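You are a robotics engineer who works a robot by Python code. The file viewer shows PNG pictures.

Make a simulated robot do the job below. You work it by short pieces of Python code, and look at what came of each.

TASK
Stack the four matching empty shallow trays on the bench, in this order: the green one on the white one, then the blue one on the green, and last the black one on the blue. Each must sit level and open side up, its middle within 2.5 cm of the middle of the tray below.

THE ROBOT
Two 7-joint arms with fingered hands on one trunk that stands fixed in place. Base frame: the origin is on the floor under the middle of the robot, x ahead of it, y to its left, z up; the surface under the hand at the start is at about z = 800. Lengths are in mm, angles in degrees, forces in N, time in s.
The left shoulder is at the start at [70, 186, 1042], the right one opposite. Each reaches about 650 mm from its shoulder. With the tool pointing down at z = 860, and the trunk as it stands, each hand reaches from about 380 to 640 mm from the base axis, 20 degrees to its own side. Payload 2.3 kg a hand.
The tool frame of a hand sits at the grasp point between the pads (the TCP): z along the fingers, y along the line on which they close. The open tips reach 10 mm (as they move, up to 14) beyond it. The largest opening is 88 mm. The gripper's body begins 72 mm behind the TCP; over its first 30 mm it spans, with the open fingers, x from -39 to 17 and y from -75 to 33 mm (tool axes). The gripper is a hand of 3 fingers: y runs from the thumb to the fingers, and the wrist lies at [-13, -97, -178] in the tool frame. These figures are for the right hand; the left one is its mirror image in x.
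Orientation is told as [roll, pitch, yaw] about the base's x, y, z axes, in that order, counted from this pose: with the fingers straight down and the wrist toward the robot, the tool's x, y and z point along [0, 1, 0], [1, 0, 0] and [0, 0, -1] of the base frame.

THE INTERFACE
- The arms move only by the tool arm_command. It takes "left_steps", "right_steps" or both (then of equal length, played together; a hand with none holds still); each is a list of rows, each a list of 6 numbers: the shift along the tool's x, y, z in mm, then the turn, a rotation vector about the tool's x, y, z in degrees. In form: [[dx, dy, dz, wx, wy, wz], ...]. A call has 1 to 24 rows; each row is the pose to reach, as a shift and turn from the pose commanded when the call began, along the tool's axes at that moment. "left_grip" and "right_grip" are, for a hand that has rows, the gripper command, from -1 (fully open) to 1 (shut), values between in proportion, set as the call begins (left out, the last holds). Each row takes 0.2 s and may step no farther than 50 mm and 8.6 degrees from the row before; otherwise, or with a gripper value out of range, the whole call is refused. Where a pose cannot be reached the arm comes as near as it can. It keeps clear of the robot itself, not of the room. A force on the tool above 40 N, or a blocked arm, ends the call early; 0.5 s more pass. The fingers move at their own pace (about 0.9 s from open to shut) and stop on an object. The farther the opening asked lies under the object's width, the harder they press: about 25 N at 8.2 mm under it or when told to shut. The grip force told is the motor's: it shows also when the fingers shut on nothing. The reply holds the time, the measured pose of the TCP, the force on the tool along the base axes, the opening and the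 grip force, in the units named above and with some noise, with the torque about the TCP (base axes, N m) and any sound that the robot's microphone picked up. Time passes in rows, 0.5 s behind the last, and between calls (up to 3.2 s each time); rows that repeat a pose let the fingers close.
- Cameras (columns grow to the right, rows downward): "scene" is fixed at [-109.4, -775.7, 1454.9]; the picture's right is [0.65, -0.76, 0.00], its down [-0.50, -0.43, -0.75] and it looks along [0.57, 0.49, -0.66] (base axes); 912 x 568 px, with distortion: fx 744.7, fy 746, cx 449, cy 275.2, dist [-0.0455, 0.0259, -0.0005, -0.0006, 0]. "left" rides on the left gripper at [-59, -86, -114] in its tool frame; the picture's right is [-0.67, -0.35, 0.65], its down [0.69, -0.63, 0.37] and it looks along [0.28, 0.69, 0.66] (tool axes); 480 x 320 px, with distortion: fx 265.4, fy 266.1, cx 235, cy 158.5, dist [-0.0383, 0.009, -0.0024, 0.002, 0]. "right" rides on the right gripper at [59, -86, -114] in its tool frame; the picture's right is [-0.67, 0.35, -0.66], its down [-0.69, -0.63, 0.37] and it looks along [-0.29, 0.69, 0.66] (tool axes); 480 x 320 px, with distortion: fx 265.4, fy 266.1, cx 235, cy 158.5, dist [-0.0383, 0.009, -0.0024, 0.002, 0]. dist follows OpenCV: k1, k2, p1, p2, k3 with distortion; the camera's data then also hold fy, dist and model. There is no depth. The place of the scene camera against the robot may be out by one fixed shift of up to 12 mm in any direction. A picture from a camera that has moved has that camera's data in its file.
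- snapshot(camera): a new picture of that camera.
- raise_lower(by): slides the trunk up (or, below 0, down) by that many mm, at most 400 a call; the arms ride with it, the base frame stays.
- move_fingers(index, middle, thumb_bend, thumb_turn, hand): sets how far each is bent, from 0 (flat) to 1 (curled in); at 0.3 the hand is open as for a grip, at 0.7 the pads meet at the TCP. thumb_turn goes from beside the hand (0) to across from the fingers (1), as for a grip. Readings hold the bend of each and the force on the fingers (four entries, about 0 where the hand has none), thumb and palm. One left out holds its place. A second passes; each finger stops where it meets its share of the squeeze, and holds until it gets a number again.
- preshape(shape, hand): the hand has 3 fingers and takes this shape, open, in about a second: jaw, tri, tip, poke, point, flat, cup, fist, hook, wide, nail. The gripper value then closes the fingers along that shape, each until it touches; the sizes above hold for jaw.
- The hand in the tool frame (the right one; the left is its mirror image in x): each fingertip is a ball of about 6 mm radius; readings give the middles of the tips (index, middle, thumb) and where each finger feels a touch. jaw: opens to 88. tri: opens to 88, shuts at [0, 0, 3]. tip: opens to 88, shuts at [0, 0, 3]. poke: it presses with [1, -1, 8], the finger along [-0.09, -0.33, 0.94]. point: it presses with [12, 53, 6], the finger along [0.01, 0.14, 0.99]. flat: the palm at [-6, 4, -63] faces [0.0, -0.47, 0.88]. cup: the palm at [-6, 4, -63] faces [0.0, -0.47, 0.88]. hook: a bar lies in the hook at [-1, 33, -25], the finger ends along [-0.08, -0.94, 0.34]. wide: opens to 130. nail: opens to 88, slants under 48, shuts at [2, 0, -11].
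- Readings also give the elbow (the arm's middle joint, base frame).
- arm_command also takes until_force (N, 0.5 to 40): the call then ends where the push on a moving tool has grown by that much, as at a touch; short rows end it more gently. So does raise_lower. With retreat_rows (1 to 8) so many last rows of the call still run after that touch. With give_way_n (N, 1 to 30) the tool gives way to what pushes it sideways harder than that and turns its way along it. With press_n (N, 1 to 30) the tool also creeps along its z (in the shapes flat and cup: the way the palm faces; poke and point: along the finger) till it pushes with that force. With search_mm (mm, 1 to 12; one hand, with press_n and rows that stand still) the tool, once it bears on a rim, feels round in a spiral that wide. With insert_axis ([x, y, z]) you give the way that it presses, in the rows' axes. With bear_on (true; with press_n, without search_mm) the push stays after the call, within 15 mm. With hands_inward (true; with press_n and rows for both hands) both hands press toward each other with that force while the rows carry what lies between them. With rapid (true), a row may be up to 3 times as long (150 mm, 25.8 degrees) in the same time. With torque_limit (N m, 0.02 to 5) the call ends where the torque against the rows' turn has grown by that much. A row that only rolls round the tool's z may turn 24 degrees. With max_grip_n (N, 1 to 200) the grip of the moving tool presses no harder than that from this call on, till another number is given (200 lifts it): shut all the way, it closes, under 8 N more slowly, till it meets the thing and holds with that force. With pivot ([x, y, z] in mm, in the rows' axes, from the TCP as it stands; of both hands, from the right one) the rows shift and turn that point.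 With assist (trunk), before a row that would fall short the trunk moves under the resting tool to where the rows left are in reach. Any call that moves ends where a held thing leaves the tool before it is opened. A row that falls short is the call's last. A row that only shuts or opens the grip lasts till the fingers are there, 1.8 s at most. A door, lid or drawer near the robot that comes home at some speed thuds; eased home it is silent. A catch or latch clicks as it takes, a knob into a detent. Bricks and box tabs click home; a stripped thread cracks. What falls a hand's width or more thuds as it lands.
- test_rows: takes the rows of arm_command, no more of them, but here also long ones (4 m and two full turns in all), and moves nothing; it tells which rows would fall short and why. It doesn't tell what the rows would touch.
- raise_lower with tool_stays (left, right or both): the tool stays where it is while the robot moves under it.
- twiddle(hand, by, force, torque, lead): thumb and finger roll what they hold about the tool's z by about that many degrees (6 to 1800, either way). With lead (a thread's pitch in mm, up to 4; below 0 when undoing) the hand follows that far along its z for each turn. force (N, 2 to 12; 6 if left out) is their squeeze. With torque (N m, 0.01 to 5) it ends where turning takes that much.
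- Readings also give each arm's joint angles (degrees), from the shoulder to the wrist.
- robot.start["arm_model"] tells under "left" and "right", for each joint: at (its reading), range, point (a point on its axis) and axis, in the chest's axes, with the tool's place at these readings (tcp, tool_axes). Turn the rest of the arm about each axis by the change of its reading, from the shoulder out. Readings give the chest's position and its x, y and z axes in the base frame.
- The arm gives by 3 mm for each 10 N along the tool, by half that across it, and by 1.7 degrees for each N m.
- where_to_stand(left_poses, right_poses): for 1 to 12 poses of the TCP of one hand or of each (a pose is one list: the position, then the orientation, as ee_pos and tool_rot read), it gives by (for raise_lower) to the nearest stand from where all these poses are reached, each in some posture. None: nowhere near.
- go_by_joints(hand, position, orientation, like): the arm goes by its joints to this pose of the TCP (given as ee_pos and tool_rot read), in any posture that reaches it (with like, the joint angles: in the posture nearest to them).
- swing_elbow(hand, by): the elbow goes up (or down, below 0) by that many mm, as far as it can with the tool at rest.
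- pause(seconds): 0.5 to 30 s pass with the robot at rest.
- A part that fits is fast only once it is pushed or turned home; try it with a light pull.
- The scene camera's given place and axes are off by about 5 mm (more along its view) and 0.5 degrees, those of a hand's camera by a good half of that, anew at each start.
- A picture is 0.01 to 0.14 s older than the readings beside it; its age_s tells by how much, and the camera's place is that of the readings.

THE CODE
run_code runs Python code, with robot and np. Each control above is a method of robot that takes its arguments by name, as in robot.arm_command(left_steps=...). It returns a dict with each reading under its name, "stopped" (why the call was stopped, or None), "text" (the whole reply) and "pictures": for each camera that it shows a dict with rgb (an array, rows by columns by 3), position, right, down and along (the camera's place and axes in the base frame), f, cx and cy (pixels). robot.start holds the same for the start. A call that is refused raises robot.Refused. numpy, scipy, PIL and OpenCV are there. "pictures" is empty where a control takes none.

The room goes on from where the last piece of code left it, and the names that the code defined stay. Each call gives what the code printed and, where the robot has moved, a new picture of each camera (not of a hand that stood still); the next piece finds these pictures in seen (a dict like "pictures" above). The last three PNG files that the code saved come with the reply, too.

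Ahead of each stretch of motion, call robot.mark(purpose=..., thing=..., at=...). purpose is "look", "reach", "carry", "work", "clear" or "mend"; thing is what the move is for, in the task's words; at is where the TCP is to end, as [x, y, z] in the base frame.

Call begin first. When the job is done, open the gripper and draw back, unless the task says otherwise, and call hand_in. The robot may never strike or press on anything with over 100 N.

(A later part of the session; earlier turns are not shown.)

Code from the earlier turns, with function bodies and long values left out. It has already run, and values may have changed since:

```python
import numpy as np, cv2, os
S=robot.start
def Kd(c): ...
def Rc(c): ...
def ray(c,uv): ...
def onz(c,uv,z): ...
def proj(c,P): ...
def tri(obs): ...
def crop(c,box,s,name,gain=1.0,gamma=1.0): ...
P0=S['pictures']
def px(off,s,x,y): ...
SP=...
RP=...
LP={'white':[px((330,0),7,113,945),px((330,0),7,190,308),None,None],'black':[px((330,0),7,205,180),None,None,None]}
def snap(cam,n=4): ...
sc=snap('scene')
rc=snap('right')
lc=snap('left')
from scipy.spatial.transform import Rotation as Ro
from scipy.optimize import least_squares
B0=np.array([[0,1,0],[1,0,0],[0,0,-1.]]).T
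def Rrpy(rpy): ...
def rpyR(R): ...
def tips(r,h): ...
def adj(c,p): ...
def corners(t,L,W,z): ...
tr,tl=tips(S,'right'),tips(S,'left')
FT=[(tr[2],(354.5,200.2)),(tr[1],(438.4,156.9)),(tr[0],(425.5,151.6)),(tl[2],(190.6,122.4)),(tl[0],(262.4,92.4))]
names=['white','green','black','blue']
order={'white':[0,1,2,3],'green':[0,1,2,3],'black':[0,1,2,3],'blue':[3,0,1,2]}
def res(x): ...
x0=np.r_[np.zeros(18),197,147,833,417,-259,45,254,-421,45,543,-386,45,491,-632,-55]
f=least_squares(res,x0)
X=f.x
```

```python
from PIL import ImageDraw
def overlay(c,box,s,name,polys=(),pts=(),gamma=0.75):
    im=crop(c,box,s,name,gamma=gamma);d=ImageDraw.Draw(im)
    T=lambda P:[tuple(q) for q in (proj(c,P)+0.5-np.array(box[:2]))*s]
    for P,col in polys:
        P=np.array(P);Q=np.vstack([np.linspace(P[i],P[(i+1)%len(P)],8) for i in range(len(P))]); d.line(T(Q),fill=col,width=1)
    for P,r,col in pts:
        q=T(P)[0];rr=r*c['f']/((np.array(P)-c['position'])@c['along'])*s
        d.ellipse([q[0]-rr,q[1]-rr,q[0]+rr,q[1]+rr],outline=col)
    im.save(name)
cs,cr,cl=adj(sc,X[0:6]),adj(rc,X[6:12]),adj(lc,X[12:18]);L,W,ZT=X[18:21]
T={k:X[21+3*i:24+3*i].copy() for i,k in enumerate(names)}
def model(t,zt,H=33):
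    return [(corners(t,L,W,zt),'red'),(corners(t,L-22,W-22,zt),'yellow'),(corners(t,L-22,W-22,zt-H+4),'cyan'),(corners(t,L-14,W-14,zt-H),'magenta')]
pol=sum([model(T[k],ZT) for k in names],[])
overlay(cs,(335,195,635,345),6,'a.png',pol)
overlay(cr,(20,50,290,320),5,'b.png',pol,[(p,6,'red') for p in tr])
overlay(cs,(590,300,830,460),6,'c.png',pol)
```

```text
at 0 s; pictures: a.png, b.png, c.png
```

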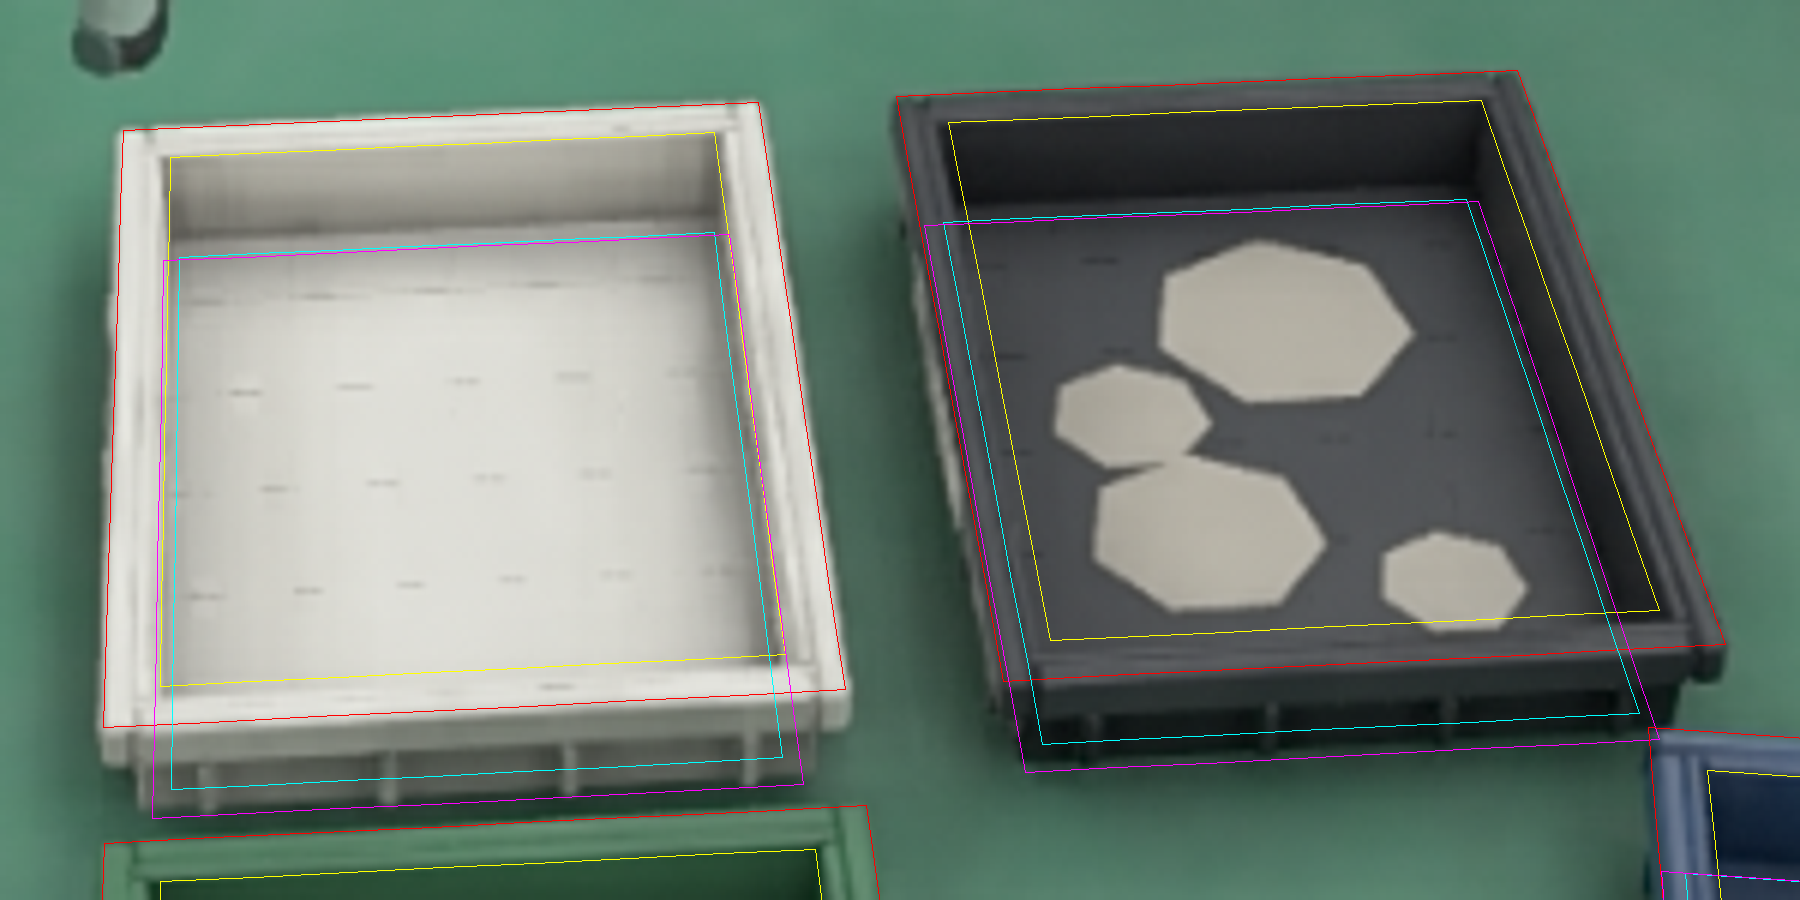

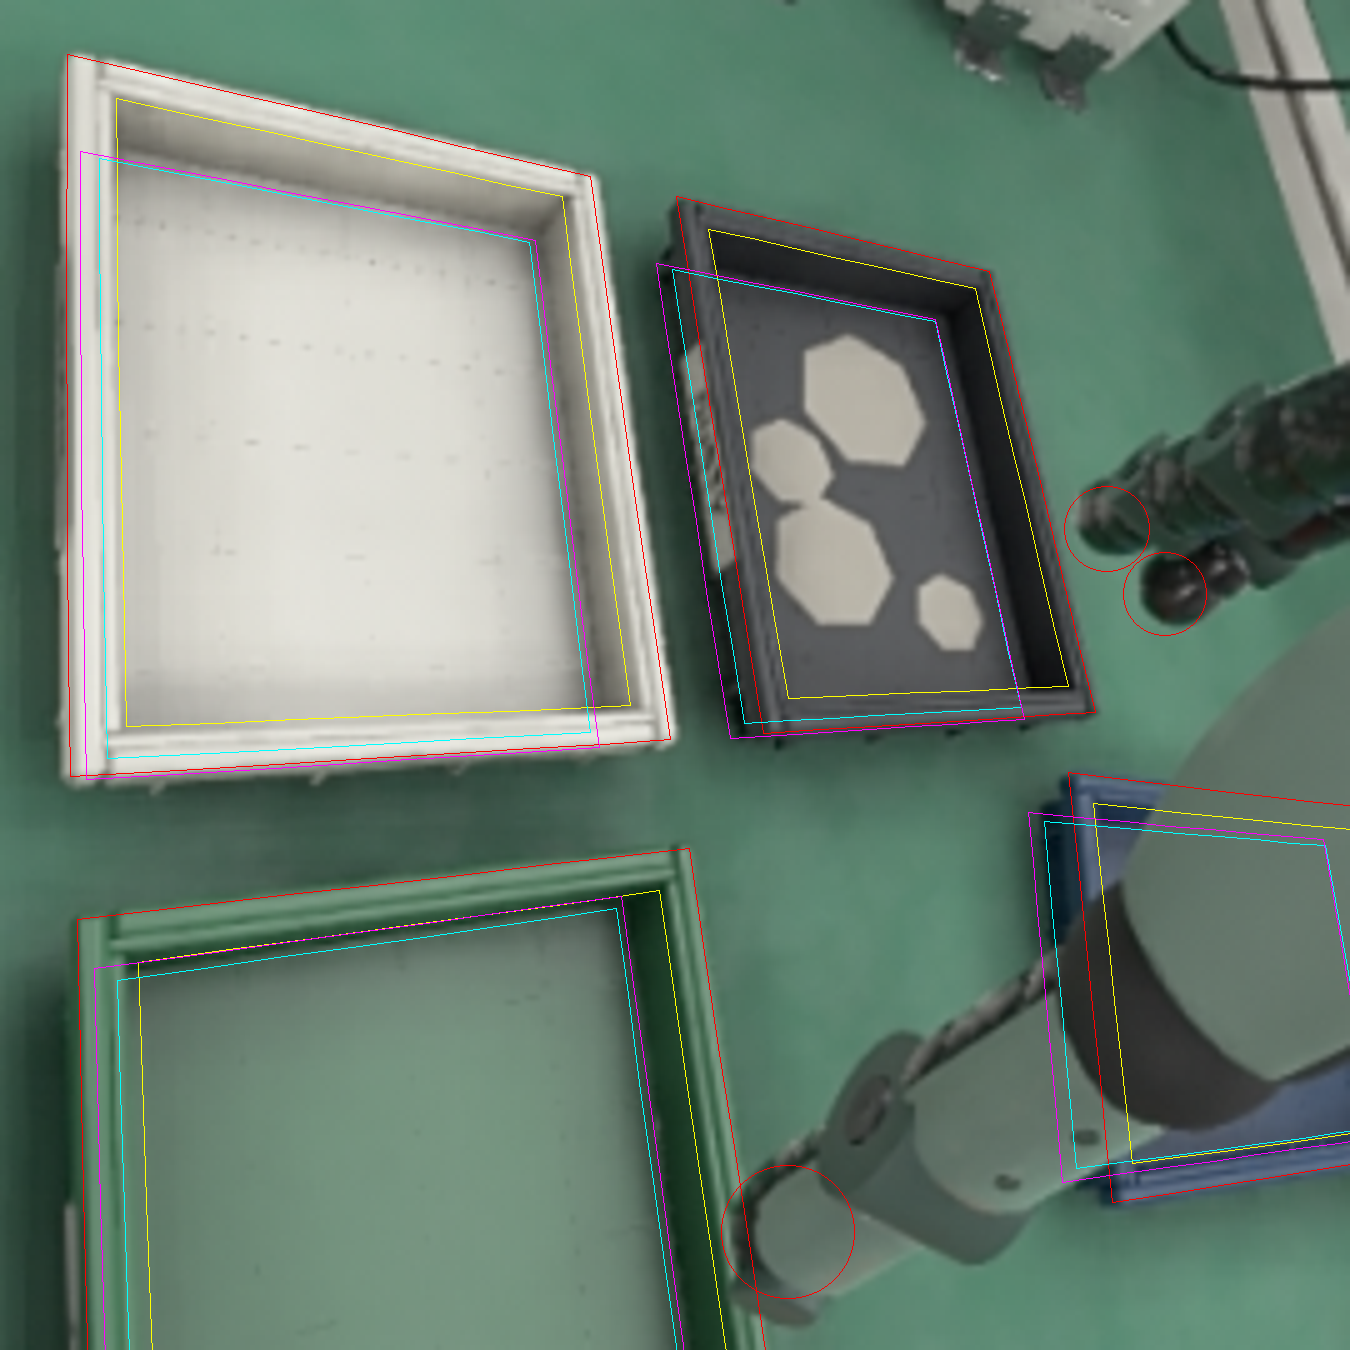

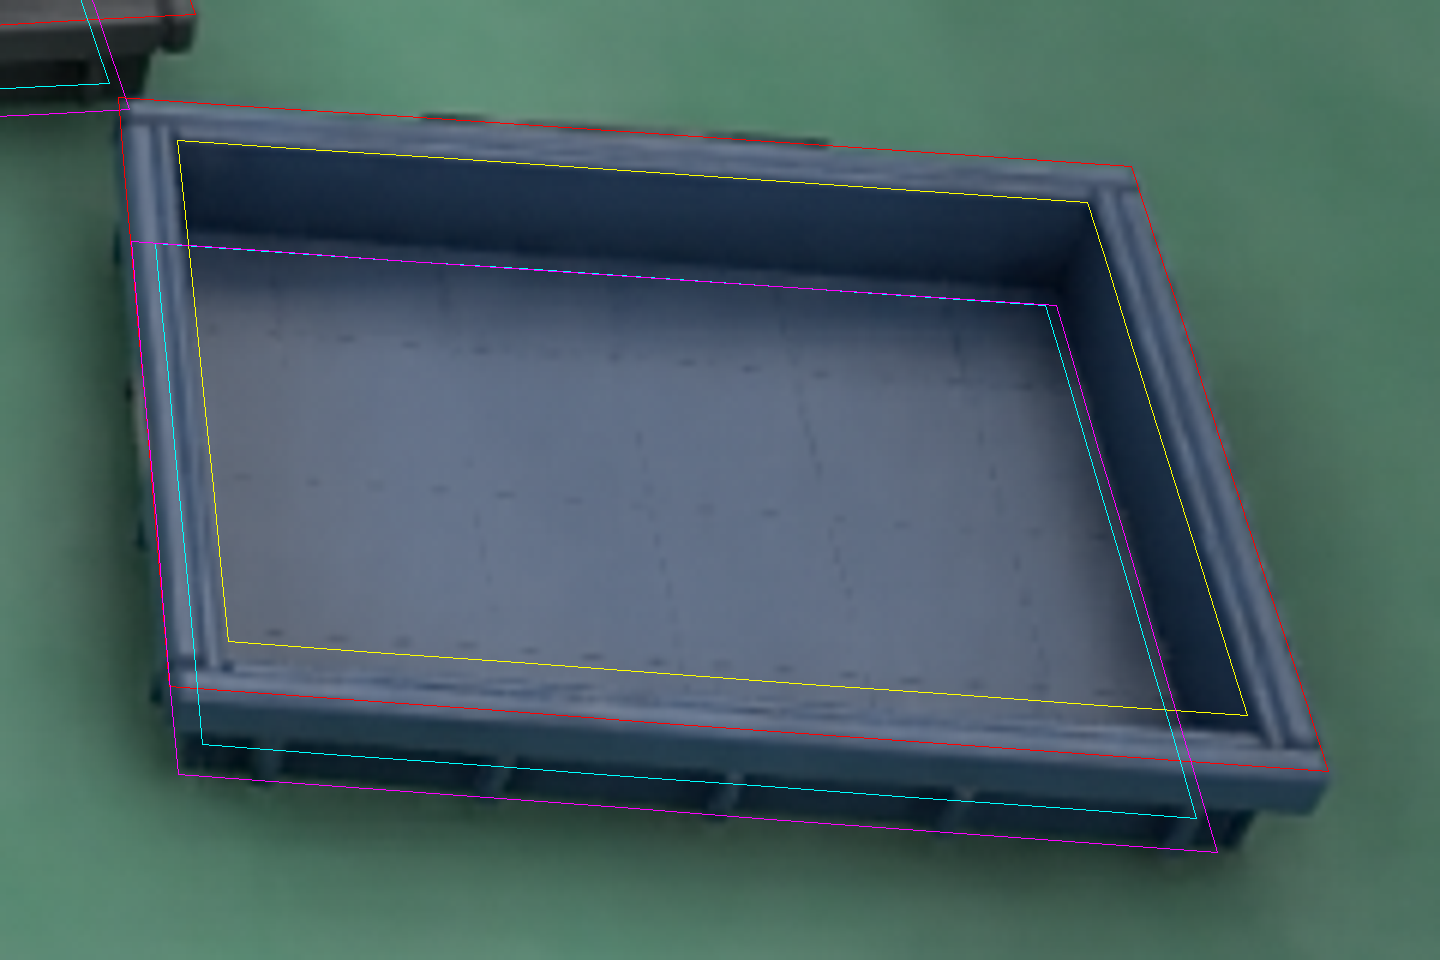

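```python
def U(a): return np.array([np.cos(np.radians(a)),np.sin(np.radians(a)),0.])
EZ=np.array([0,0,1.])
def Rg(yaw,pitch=0,roll=0): # roll about the wall normal, pitch about the wall's length
    return (Ro.from_euler('z',yaw,degrees=True)*Ro.from_euler('x',roll,degrees=True)*Ro.from_euler('y',pitch,degrees=True)).as_matrix()@B0
def pose(P,R): return [float(v) for v in list(P)+list(rpyR(R))]
def rel(P0,R0,poses): return [[float(v) for v in np.r_[R0.T@(P-P0),np.degrees(Ro.from_matrix(R0.T@R).as_rotvec())]] for P,R in poses]
def C3(k,z): return np.array([T[k][0],T[k][1],z])
Pc=np.array(S['right_ee_pos']);Rcur=Rrpy(S['right_tool_rot'])
dL=L/2-7.5;dW=W/2-7.5
def wrist(P,R): return P+R@np.array([-13,-97,-178.])
cands={}
for pb in (15,25,30):
    cands['gB%d'%pb]=[(C3('green',817)+dW*U(-45),Rg(-45,pb)),(C3('green',880)+dW*U(-45),Rg(-45,pb)),(C3('white',880)+dW*U(-45),Rg(-45,pb)),(C3('white',847)+dW*U(-45),Rg(-45,pb))]
cands['gA']=[(C3('green',817)-dW*U(-45),Rg(-45,-20)),(C3('white',880)-dW*U(-45),Rg(-45,-20)),(C3('white',847)-dW*U(-45),Rg(-45,-20))]
cands['blue']=[(C3('blue',880)-dL*U(-55),Rg(-55,-20)),(C3('blue',817)-dL*U(-55),Rg(-55,-20)),(C3('blue',920)-dL*U(-55),Rg(-55,-20)),(C3('white',920)-dL*U(45),Rg(45,-20)),(C3('white',877)-dL*U(45),Rg(45,-20))]
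for ro in (-20,-25,-30,-35):
    cands['black%d'%ro]=[(C3('black',880)-dL*U(45),Rg(45,-20,ro)),(C3('black',817)-dL*U(45),Rg(45,-20,ro)),(C3('black',950)-dL*U(45),Rg(45,-20,ro)),(C3('white',950)-dL*U(45),Rg(45,-20,ro)),(C3('white',907)-dL*U(45),Rg(45,-20,ro))]
for k,ps in cands.items():
    print('==',k,[round(float(np.linalg.norm(wrist(P,R)-[70,-186,1042]))) for P,R in ps])
    print(robot.where_to_stand(right_poses=[pose(*p) for p in ps])['text'])
    try: print(robot.test_rows(right_steps=rel(Pc,Rcur,ps))['text'])
    except Exception as e: print(e)
```

```text
== gB15 [322, 322, 368, 367]
by: 0.0
right hand would fall short: row 3, 4 (row 3: the arm would meet the other arm; short by 9.0 mm and 0.0 degrees; another posture of the arm reaches the last pose; with assist the robot looks for a place from which the rows are in reach)
right fingertips at the last pose, as now bent (base frame): [[503.0, -332.0, 833.0], [493.0, -343.0, 831.0], [432.0, -268.0, 859.0]]
== gB25 [356, 357, 399, 397]
by: 0.0
right hand would fall short: row 3, 4 (row 3: joint 7 at its end (1 is at the shoulder); short by 7.0 mm and 0.0 degrees; another posture of the arm reaches the last pose; with assist the robot looks for a place from which the rows are in reach)
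right fingertips at the last pose, as now bent (base frame): [[501.0, -330.0, 825.0], [491.0, -340.0, 823.0], [434.0, -270.0, 867.0]]
== gB30 [373, 375, 415, 413]
by: 0.0
right hand would fall short: row 3, 4 (row 3: joint 7 at its end (1 is at the shoulder); short by 22.0 mm and 0.0 degrees; another posture of the arm reaches the last pose; with assist the robot looks for a place from which the rows are in reach)
right fingertips at the last pose, as now bent (base frame): [[499.0, -328.0, 821.0], [489.0, -339.0, 820.0], [435.0, -272.0, 871.0]]
== gA [130, 203, 210]
by: 100.0
right hand would fall short: row 1, 2, 3 (row 1: joint 4 at its end (1 is at the shoulder); short by 151.0 mm and 27.0 degrees; another posture of the arm reaches the last pose; with assist the robot looks for a place from which the rows are in reach)
right fingertips at the last pose, as now bent (base frame): [[409.0, -239.0, 862.0], [400.0, -250.0, 861.0], [339.0, -177.0, 829.0]]
== blue [374, 383, 373, 315, 316]
by: 0.0
every row is in reach
right fingertips at the last pose, as now bent (base frame): [[384.0, -284.0, 892.0], [395.0, -293.0, 891.0], [322.0, -354.0, 859.0]]
== black-20 [447, 456, 448, 271, 269]
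by: None
right hand would fall short: row 1, 2, 3 (row 1: the arm is stretched; short by 5.0 mm and 1.0 degrees; another posture of the arm reaches the last pose; with assist the robot looks for a place from which the rows are in reach)
right fingertips at the last pose, as now bent (base frame): [[381.0, -281.0, 919.0], [391.0, -289.0, 924.0], [326.0, -358.0, 890.0]]
== black-25 [436, 446, 436, 260, 258]
by: None
every row is in reach
right fingertips at the last pose, as now bent (base frame): [[380.0, -280.0, 918.0], [390.0, -288.0, 924.0], [327.0, -359.0, 891.0]]
== black-30 [426, 436, 425, 249, 247]
by: None
every row is in reach
right fingertips at the last pose, as now bent (base frame): [[379.0, -279.0, 917.0], [389.0, -287.0, 924.0], [328.0, -360.0, 892.0]]
== black-35 [416, 428, 415, 238, 237]
by: None
every row is in reach
right fingertips at the last pose, as now bent (base frame): [[379.0, -279.0, 916.0], [388.0, -286.0, 924.0], [329.0, -361.0, 892.0]]
at 0 s; pictures: scene
```

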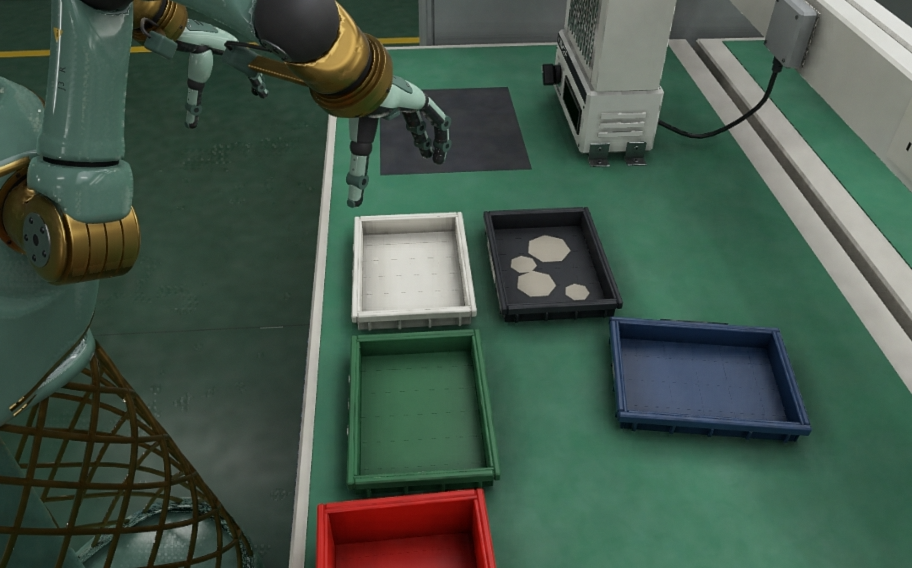

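```python
AM=S['arm_model']['right']
CH=np.array(S['chest position']);CA=np.array(S['chest axes']).T
def fk(q,dz=0):
    R=np.eye(3);t=np.zeros(3);pts=[]
    for i in range(7):
        p=np.array(AM['point'][i]);pts.append(R@p+t)
        a=np.array(AM['axis'][i]);a=a/np.linalg.norm(a)
        Ri=Ro.from_rotvec(a*np.radians(q[i]-AM['at'][i])).as_matrix()
        t=R@(p-Ri@p)+t;R=R@Ri
    W_=lambda p:CA@p+CH+[0,0,dz]
    return W_(R@np.array(AM['tcp'])+t),CA@R@np.array(AM['tool_axes']).T,[W_(p) for p in pts]
print(fk(S['right_joint angles'])[:2])
RG=np.array(AM['range'])
def iks(P,R,dz=0,n=40,seed=0):
    rng=np.random.default_rng(seed);out=[]
    for i in range(n):
        q0=rng.uniform(RG[:,0],RG[:,1])
        def r(q):
            p,r_,_=fk(q,dz);return np.r_[p-P,np.degrees(Ro.from_matrix(r_.T@R).as_rotvec())*3]
        s=least_squares(r,q0,bounds=(RG[:,0],RG[:,1]),max_nfev=40)
        if s.cost<1: out.append(s.x)
    return sorted(out,key=lambda q:(q[6]>0,q[5]>0,q[2]))
np.set_printoptions(precision=0)
for nm,(P,R) in [('g pick',cands['gB25'][0]),('g place',cands['gB25'][3])]:
    print(nm)
    for q in iks(P,R): print(q,fk(q)[2][3])
```

```text
(array([ 287.33, -366.08, 1076.17]), array([[ 0.,  1.,  0.],
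       [ 1., -0., -0.],
       [-0.,  0., -1.]]))
g pick
[ 79.  11. -95.  86. 111. -88. -51.] [ 286. -254. 1002.]
[-37. 139. 144.  85.  -4. -30.  -4.] [ 184. -348. 1161.]
[ 170.   71.  -19.   85.  105.   54. -143.] [ 103. -406. 1105.]
[ 134.   94.   44.   85.   80.   78. -142.] [  81. -416. 1031.]
[  59.   93.  113.   85.   85.   73. -141.] [  83. -417. 1046.]
[  24.   95.  145.   85.   88.   70. -141.] [  85. -416. 1056.]
[ -66.   87. -119.   85.  -98.  -76.   39.] [  81. -417. 1036.]
[152.  51. -29.  85. -36. -34.  18.] [ 152. -372. 1152.]
[159.  60. -24.  85. -56. -42.  30.] [ 127. -390. 1135.]
[163.  64. -22.  85. -64. -46.  33.] [ 117. -397. 1125.]
[164.  65. -21.  85. -65. -47.  34.] [ 115. -398. 1123.]
[ 93.  93.  81.  85. -97. -75.  39.] [  82. -417. 1040.]
[ 66.  93. 107.  85. -96. -73.  39.] [  82. -417. 1045.]
[ 36.  94. 134.  85. -94. -71.  39.] [  83. -416. 1051.]
[ 28.  94. 141.  85. -93. -71.  39.] [  84. -416. 1054.]
[ 26.  95. 143.  85. -93. -70.  39.] [  84. -416. 1055.]
[-35. 137. 146.  85. -13. -30.   2.] [ 176. -354. 1160.]
[-34. 135. 147.  85. -18. -31.   6.] [ 171. -358. 1159.]
[  46.   23. -125.   85.  -26.  115.  154.] [ 226. -294.  913.]
[ 84.  11. -90.  85. -75.  83. 128.] [ 288. -255. 1020.]
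[ 137.   35.  -41.   85. -163.   31.  160.] [ 204. -332. 1160.]
[ -45.  146.  137.   85. -156.   32.  156.] [ 210. -327. 1159.]
[ -44.  145.  139.   85. -161.   31.  159.] [ 205. -331. 1160.]
g place
[ 117.   -0.  -36.   64. -146.   51. -170.] [ 282. -200. 1129.]
[ 117.    0.  -34.   64. -148.   51. -169.] [ 282. -202. 1130.]
[ 123.   22.    3.   64.  154.   49. -137.] [ 260. -271. 1140.]
[ 120.   32.   22.   64.  129.   57. -126.] [ 251. -301. 1125.]
[  90.   48.   92.   64.   79.   86. -119.] [ 240. -341. 1044.]
[  64.    1. -147.   64.  144. -108.    9.] [ 284. -204.  961.]
[ -66.  140. -138.   64.  -69.  -65.   60.] [ 245. -323. 1103.]
[ -66.  139. -136.   65.  -71.  -66.   61.] [ 243. -326. 1102.]
[123.  19.  -2.  64. -19. -48.  39.] [ 263. -262. 1142.]
[123.  23.   5.  64. -29. -50.  44.] [ 259. -274. 1139.]
[123.  24.   7.  64. -32. -51.  46.] [ 258. -278. 1138.]
[123.  25.   9.  64. -35. -51.  47.] [ 257. -281. 1136.]
[122.  28.  14.  64. -41. -53.  50.] [ 255. -290. 1133.]
[121.  32.  22.  64. -50. -56.  53.] [ 251. -300. 1126.]
[118.  37.  33.  64. -61. -61.  57.] [ 247. -314. 1114.]
[110.  43.  53.  64. -77. -70.  61.] [ 243. -330. 1091.]
[ 92.  48.  89.  64. -99. -85.  62.] [ 240. -341. 1047.]
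[  84.   47.  103.   64. -108.  -90.   60.] [ 241. -340. 1031.]
[  76.   45.  120.   64. -118.  -96.   58.] [ 243. -334. 1010.]
at 0 s; pictures: none, as the robot has not moved
```

```python
SH=np.array([69.5,-187,1043.])
def swiv(q,dz=0):
    p,r,pts=fk(q,dz);s=pts[1];w=pts[5];e=pts[3];a=(w-s)/np.linalg.norm(w-s)
    up=EZ-a*(a@EZ);up/=np.linalg.norm(up);rt=np.cross(a,up)
    return np.degrees(np.arctan2((e-s)@rt,(e-s)@up))
print('start swivel',swiv(np.array(S['right_joint angles'])))
def iksw(P,R,sw,q0,dz=0):
    def r(q):
        p,r_,_=fk(q,dz);return np.r_[p-P,np.degrees(Ro.from_matrix(r_.T@R).as_rotvec())*3,(swiv(q,dz)-sw)]
    s=least_squares(r,q0,max_nfev=60);return s.x,s.cost
keys=[('gpick',cands['gB15'][0]),('gplace',cands['gB15'][3]),('bpick',cands['blue'][1]),('bplace',cands['blue'][4]),('kpick',cands['black-35'][1]),('kplace',cands['black-35'][4])]
for nm,(P,R) in keys:
    print(nm)
    q=np.array([140,10,-60,90,-110,70,100.])
    for sw in (-30,0,30,60,90):
        q,c=iksw(P,R,sw,q); print('  ',sw,(q+180)%360-180,round(c,1),fk(q)[2][3])
for pb in (0,5,10,15,20):
    ps=[(C3('green',817)+dW*U(-45),Rg(-45,pb)),(C3('green',870)+dW*U(-45),Rg(-45,pb)),(C3('white',870)+dW*U(-45),Rg(-45,pb)),(C3('white',847)+dW*U(-45),Rg(-45,pb))]
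    print(pb,robot.test_rows(right_steps=rel(Pc,Rcur,ps))['text'].split('\n')[0])
```

```text
start swivel -34.81187926888633
gpick
   -30 [ 128.   21.  -53.   99. -102.   30.  112.] 0.0 [ 241. -288. 1158.]
   0 [ 146.   36.  -41.   99. -165.   12.  158.] 0.0 [ 181. -335. 1178.]
   30 [ 165.   54.  -34.   99.  109.   25. -132.] 0.0 [ 120. -379. 1158.]
   60 [-166.   72.  -40.   99.   86.   48. -127.] 0.0 [  73. -409. 1103.]
   90 [ -71.   79. -113.   99.   70.   71. -133.] 0.0 [  52. -416. 1027.]
gplace
   -30 [ 123.   -6.  -33.   80. -147.   33. -170.] 0.0 [ 273. -176. 1150.]
   0 [ 129.   11.   -9.   80.  158.   31. -133.] 0.0 [ 257. -236. 1167.]
   30 [ 128.   30.   15.   80.  117.   45. -109.] 0.0 [ 242. -295. 1150.]
   60 [ 116.   46.   46.   80.   91.   64. -103.] 0.0 [ 230. -339. 1105.]
   90 [  90.   53.   90.   80.   69.   84. -107.] 0.0 [ 226. -355. 1043.]
bpick
   -30 [108.  24. -38.  72.  -1.  15.  36.] 0.0 [ 268. -294. 1087.]
   0 [117.  39. -18.  72.  32.  20. -23.] 0.0 [ 234. -337. 1101.]
   30 [119.  56.   5.  72.  39.  31. -57.] 0.0 [ 194. -375. 1087.]
   60 [104.  71.  45.  72.  34.  42. -82.] 0.0 [ 160. -398. 1048.]
   90 [  47.   73.  124.   72.   25.   51. -103.] 0.0 [ 140. -400.  995.]
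bplace
   -30 [128.  21. -53. 101. -95.  89.  28.] 0.0 [ 241. -287. 1159.]
   0 [ 147.   36.  -42.  101. -115.   66.   34.] 0.0 [ 180. -335. 1180.]
   30 [ 166.   54.  -36.  101. -143.   47.   52.] 0.0 [ 117. -380. 1159.]
   60 [-163.   72.  -44.  101.  174.   41.   85.] 0.0 [  68. -409. 1103.]
   90 [ -71.   78. -113.  101.  135.   51.  115.] 0.0 [  47. -415. 1026.]
kpick
   -30 [ 94.  41. -31.  42. -77.  75.  20.] 0.0 [ 235. -347. 1034.]
   0 [  99.   51.   -7.   42. -105.   64.   20.] 0.0 [ 214. -366. 1042.]
   30 [  96.   61.   24.   42. -136.   54.   27.] 0.0 [ 190. -383. 1034.]
   60 [  79.   68.   68.   42. -172.   49.   39.] 0.0 [ 170. -392. 1014.]
   90 [ 51.  67. 121.  42. 151.  51.  54.] 0.0 [ 160. -391.  986.]
kplace
   -30 [136.  13. -58. 127. -79.  89. -17.] 0.0 [ 229. -257. 1193.]
   0 [159.  28. -51. 127. -90.  62. -20.] 0.0 [ 153. -310. 1218.]
   30 [-176.   45.  -50.  127. -105.   34.  -15.] 0.0 [  75. -361. 1193.]
   60 [-141.   60.  -64.  127. -162.   12.   33.] 0.0 [  15. -395. 1125.]
   90 [-85.  64. -99. 127. 111.  28. 111.] 0.0 [ -10. -403. 1032.]
0 every row is in reach
5 right hand would fall short: row 3, 4 (row 3: the arm would meet the other arm; short by 80.0 mm and 0.0 degrees; another posture of the arm reaches the last pose; with assist the robot looks for a place from which the rows are in reach)
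10 right hand would fall short: row 3, 4 (row 3: the arm would meet the other arm; short by 69.0 mm and 0.0 degrees; another posture of the arm reaches the last pose; with assist the robot looks for a place from which the rows are in reach)
15 every row is in reach
20 every row is in reach
at 0 s; pictures: scene
```

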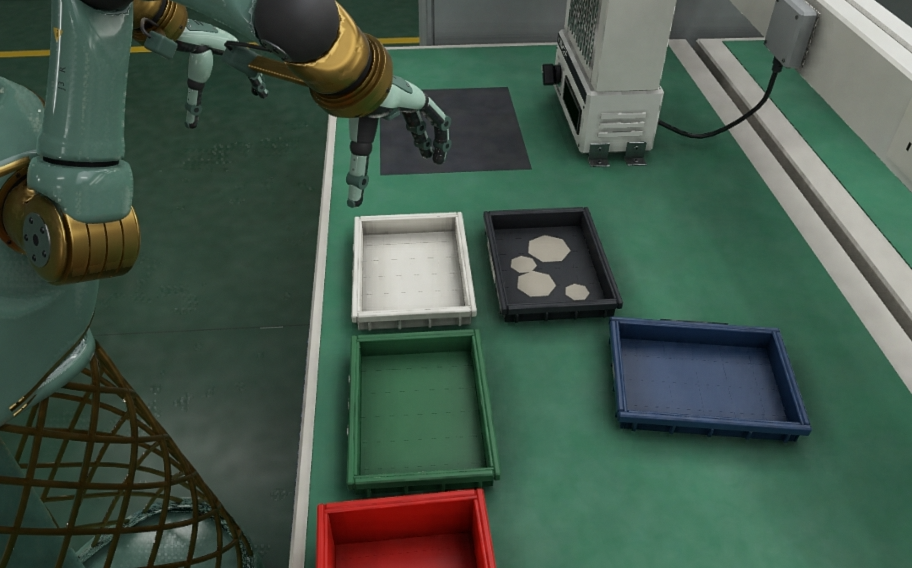

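```python
q0=np.array(S['right_joint angles'])
for pb,zh in ((20,890),(25,890)):
  Ph=C3('green',zh)+dW*U(-45);Rh=Rg(-45,pb)
  for sw in (-10,5,20):
    q1,c=iksw(Ph,Rh,sw,np.array([152,51,-29,85,-36,-34,18.]))
    print(pb,sw,q1,c)
    if sw==5:
      for s in np.linspace(0,1,7):
        p,r,pts=fk(q0+(q1-q0)*s);print('   ',p,rpyR(r),pts[3])
# red bin
for z in (850,860,870): print(z,onz(cs,[(317.5,504),(483,489)],z))
```

```text
20 -10 [148.  25. -50.  91.  21. -35. -23.] 5.518968845492426e-23
20 5 [157.  32. -43.  91.  -5. -33.  -4.] 2.7355724621070914e-25
    [ 287. -366. 1076.] [-0. -0. -0.] [ 164. -168. 1252.]
    [ 348. -437. 1084.] [-15. -16.   0.] [ 166. -196. 1251.]
    [ 374. -507. 1091.] [-26. -26.  -7.] [ 167. -223. 1248.]
    [ 362. -563. 1071.] [-28. -29. -22.] [ 166. -250. 1242.]
    [ 332. -584. 1015.] [-23. -20. -39.] [ 165. -275. 1233.]
    [ 307. -550.  942.] [-15.  -2. -49.] [ 162. -299. 1221.]
    [ 305. -467.  890.] [ -0.  20. -45.] [ 157. -322. 1207.]
20 20 [165.  40. -37.  91. -30. -37.  15.] 5.08946193147021e-26
25 -10 [146.  27. -49.  84.  17. -43. -19.] 7.508064235329134e-24
25 5 [154.  34. -41.  84.  -5. -42.  -3.] 3.4438146324704315e-26
    [ 287. -366. 1076.] [-0. -0. -0.] [ 164. -168. 1252.]
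    [ 351. -443. 1085.] [-17. -15.   0.] [ 168. -197. 1250.]
    [ 377. -517. 1093.] [-28. -25.  -7.] [ 171. -226. 1245.]
    [ 365. -575. 1072.] [-30. -27. -23.] [ 172. -254. 1237.]
    [ 332. -594. 1013.] [-25. -18. -41.] [ 171. -281. 1227.]
    [ 306. -556.  938.] [-16.   2. -51.] [ 169. -306. 1213.]
    [ 305. -467.  890.] [ -0.  25. -45.] [ 165. -328. 1197.]
25 20 [161.  42. -34.  84. -27. -45.  11.] 2.3535415084231767e-19
850 [[  96. -445.  850.]
 [ 206. -548.  850.]]
860 [[  93. -450.  860.]
 [ 201. -552.  860.]]
870 [[  90. -456.  870.]
 [ 196. -556.  870.]]
at 0 s; pictures: none, as the robot has not moved
```

```python
def tst(P0,R0,ps):
    return robot.test_rows(right_steps=rel(P0,R0,ps))['text'].split('\n')[0]
for pb in (15,20,25):
  for ro in (-10,0,10,20):
    R=Rg(-45,pb,ro)
    a=C3('green',817)+dW*U(-45);b=C3('white',847)+dW*U(-45)
    ps=[(a+60*EZ,R),(a,R),(a+55*EZ,R),(b+25*EZ,R),(b,R),(b+60*EZ,R)]
    q=np.array([123,-6,-33,80,-147,33,190.]);o=[]
    for sw in (-45,-30):
        q,c=iksw(b,R,sw,q);o.append(q[4:].copy())
    print(pb,ro,o,tst(Pc,Rcur,ps)[:130])
```

```text
15 -10 [array([-146.,   45.,  195.]), array([-166.,   41.,  207.])] right hand would fall short: row 4, 5, 6 (row 4: the arm would meet the other arm; short by 67.0 mm and 0.0 degrees; another postu
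15 0 [array([-126.,   40.,  178.]), array([-147.,   33.,  190.])] right hand would fall short: row 4 (row 4: the arm would meet the other arm; short by 39.0 mm and 0.0 degrees; another posture of 
15 10 [array([-104.,   41.,  158.]), array([-121.,   31.,  165.])] every row is in reach
15 20 [array([-86.,  46., 142.]), array([-96.,  35., 142.])] every row is in reach
20 -10 [array([-146.,   54.,  195.]), array([-164.,   50.,  205.])] right hand would fall short: row 4, 5, 6 (row 4: joint 7 at its end (1 is at the shoulder); short by 22.0 mm and 0.0 degrees; anot
20 0 [array([-129.,   48.,  181.]), array([-148.,   42.,  190.])] every row is in reach
20 10 [array([-110.,   47.,  164.]), array([-127.,   38.,  171.])] every row is in reach
20 20 [array([-93.,  51., 149.]), array([-106.,   41.,  151.])] every row is in reach
25 -10 [array([-146.,   63.,  197.]), array([-162.,   60.,  204.])] right hand would fall short: row 4, 5, 6 (row 4: joint 7 at its end (1 is at the shoulder); short by 32.0 mm and 0.0 degrees; anot
25 0 [array([-131.,   56.,  183.]), array([-148.,   51.,  191.])] right hand would fall short: row 4, 5, 6 (row 4: joint 7 at its end (1 is at the shoulder); short by 5.0 mm and 0.0 degrees; anoth
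25 10 [array([-115.,   54.,  169.]), array([-131.,   46.,  175.])] every row is in reach
25 20 [array([-100.,   56.,  155.]), array([-113.,   47.,  158.])] every row is in reach
at 0 s; pictures: scene
```

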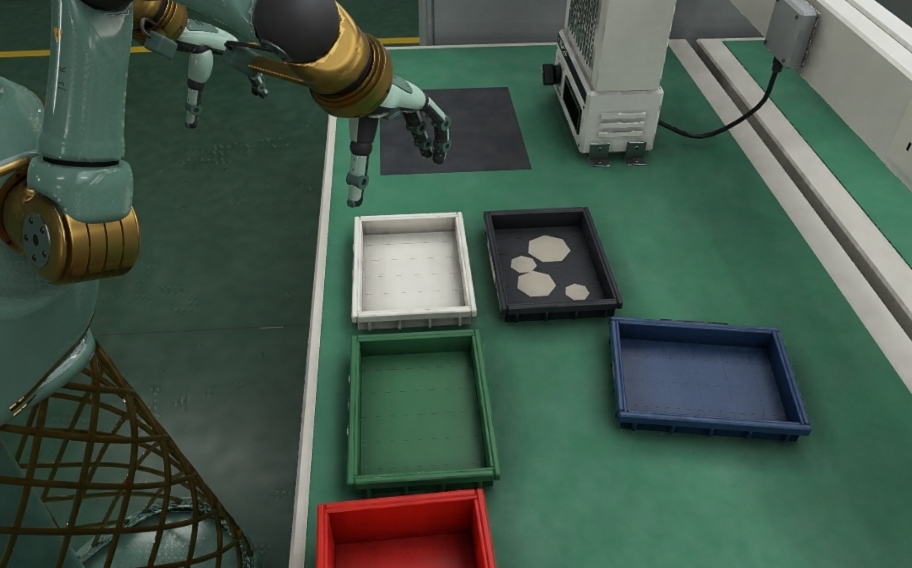

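```python
from scipy.spatial.transform import Slerp
np.set_printoptions(precision=1)
cmd={'P':Pc.copy(),'R':Rcur.copy()}
def ease(s): return 0.5*(1-np.cos(np.pi*s))*0.75+0.25*s
def line(P1,R1,n,P0=None,R0=None,e=ease):
    P0=cmd['P'] if P0 is None else P0;R0=cmd['R'] if R0 is None else R0
    sl=Slerp([0,1],Ro.from_matrix([R0,R1]))
    return [(P0+(P1-P0)*e(s),sl(min(1,e(s))).as_matrix()) for s in np.arange(1,n+1)/n]
def show(r):
    print('stopped:',r['stopped'],'t',r['time'])
    for k in ('ee_pos','tool_rot','wrist_force','torque','finger_gap','gripper_force','bend','finger forces','fingertips','joint angles','elbow'): print(' ',k,r.get('right_'+k))
    print('  chest',r.get('chest position'),' tips',tips(r,'right').tolist().__class__ and np.round(tips(r,'right'),1).tolist())
    ex=[l for l in r['text'].split('\n') if not l.startswith(('left_','right_','time','chest','trunk travel'))]
    print('  ',ex)
def go(ps,**kw):
    global last
    r=robot.arm_command(right_steps=rel(cmd['P'],cmd['R'],ps),**kw)
    if r['stopped']: cmd['P'],cmd['R']=np.array(r['right_ee_pos']),Rrpy(r['right_tool_rot'])
    else: cmd['P'],cmd['R']=ps[-1][0].copy(),ps[-1][1].copy()
    last=r;show(r);print('  cmd',cmd['P'],rpyR(cmd['R']));return r
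def gv(op): return 1-op/44.
RGr=Rg(-45.2,20,12)
Ph=C3('green',868)+dW*U(-45.2)
ps=line(Ph,RGr,10)
print(tst(cmd['P'],cmd['R'],ps))
robot.mark(purpose='reach',thing='green tray',at=Ph.tolist())
r=go(ps,right_grip=gv(28))
```

```text
every row is in reach
stopped: None t 3.0
  ee_pos [304.9, -466.6, 866.4]
  tool_rot [12.8, 19.5, -40.7]
  wrist_force [0.4, 0.2, 0.7]
  torque [0.0, 0.03, -0.02]
  finger_gap 26.9
  gripper_force 0.0
  bend [0.57, 0.57, 0.58, 1.0]
  finger forces [0.2, 0.0, 0.0, 0.0, 0.0, 0.1]
  fingertips [[5.4, 20.7, 4.1], [-9.1, 20.0, 3.4], [0.1, -20.2, 3.7]]
  joint angles [122.8, 20.4, -71.2, 91.2, -100.4, 63.3, 118.2]
  elbow [247.7, -285.2, 1146.9]
  chest [3.8, -3.7, 1043.0]  tips [[323.0, -474.0, 856.8], [312.5, -483.9, 854.7], [290.2, -452.7, 869.8]]
   ["right joints allow a turn about the tool's z of: [40.0, -70.0]"]
  cmd [ 304.9 -467.2  868. ] [ 12.7  19.5 -40.9]
at 3 s; pictures: scene, right
```

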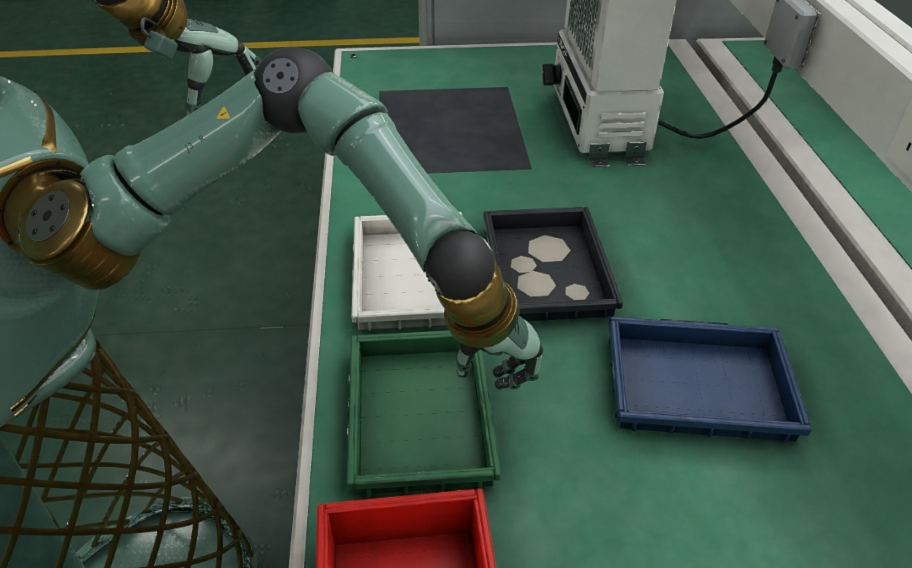

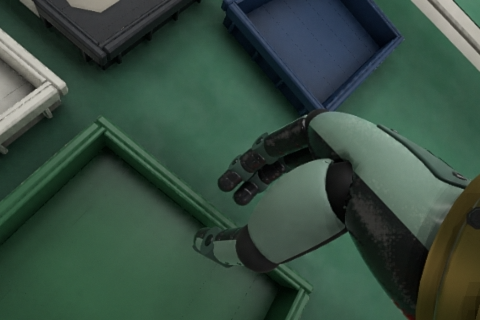

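```python
sc1=snap('scene',3);rc1=snap('right',3);r1=last
pol=sum([[(corners(T[k],L,W,ZT),'red'),(corners(T[k],L-18,W-18,ZT),'yellow'),(corners(T[k],L-18,W-18,ZT-25),'cyan')] for k in names],[])
tp=[(p,6,'red') for p in tips(r1,'right')]
overlay(adj(rc1,X[6:12]),(0,0,480,320),4,'a.png',pol,tp,gamma=0.6)
overlay(adj(sc1,X[0:6]),(430,290,570,420),8,'b.png',pol,tp,gamma=0.6)
```

```text
at 3 s; pictures: a.png, b.png
```

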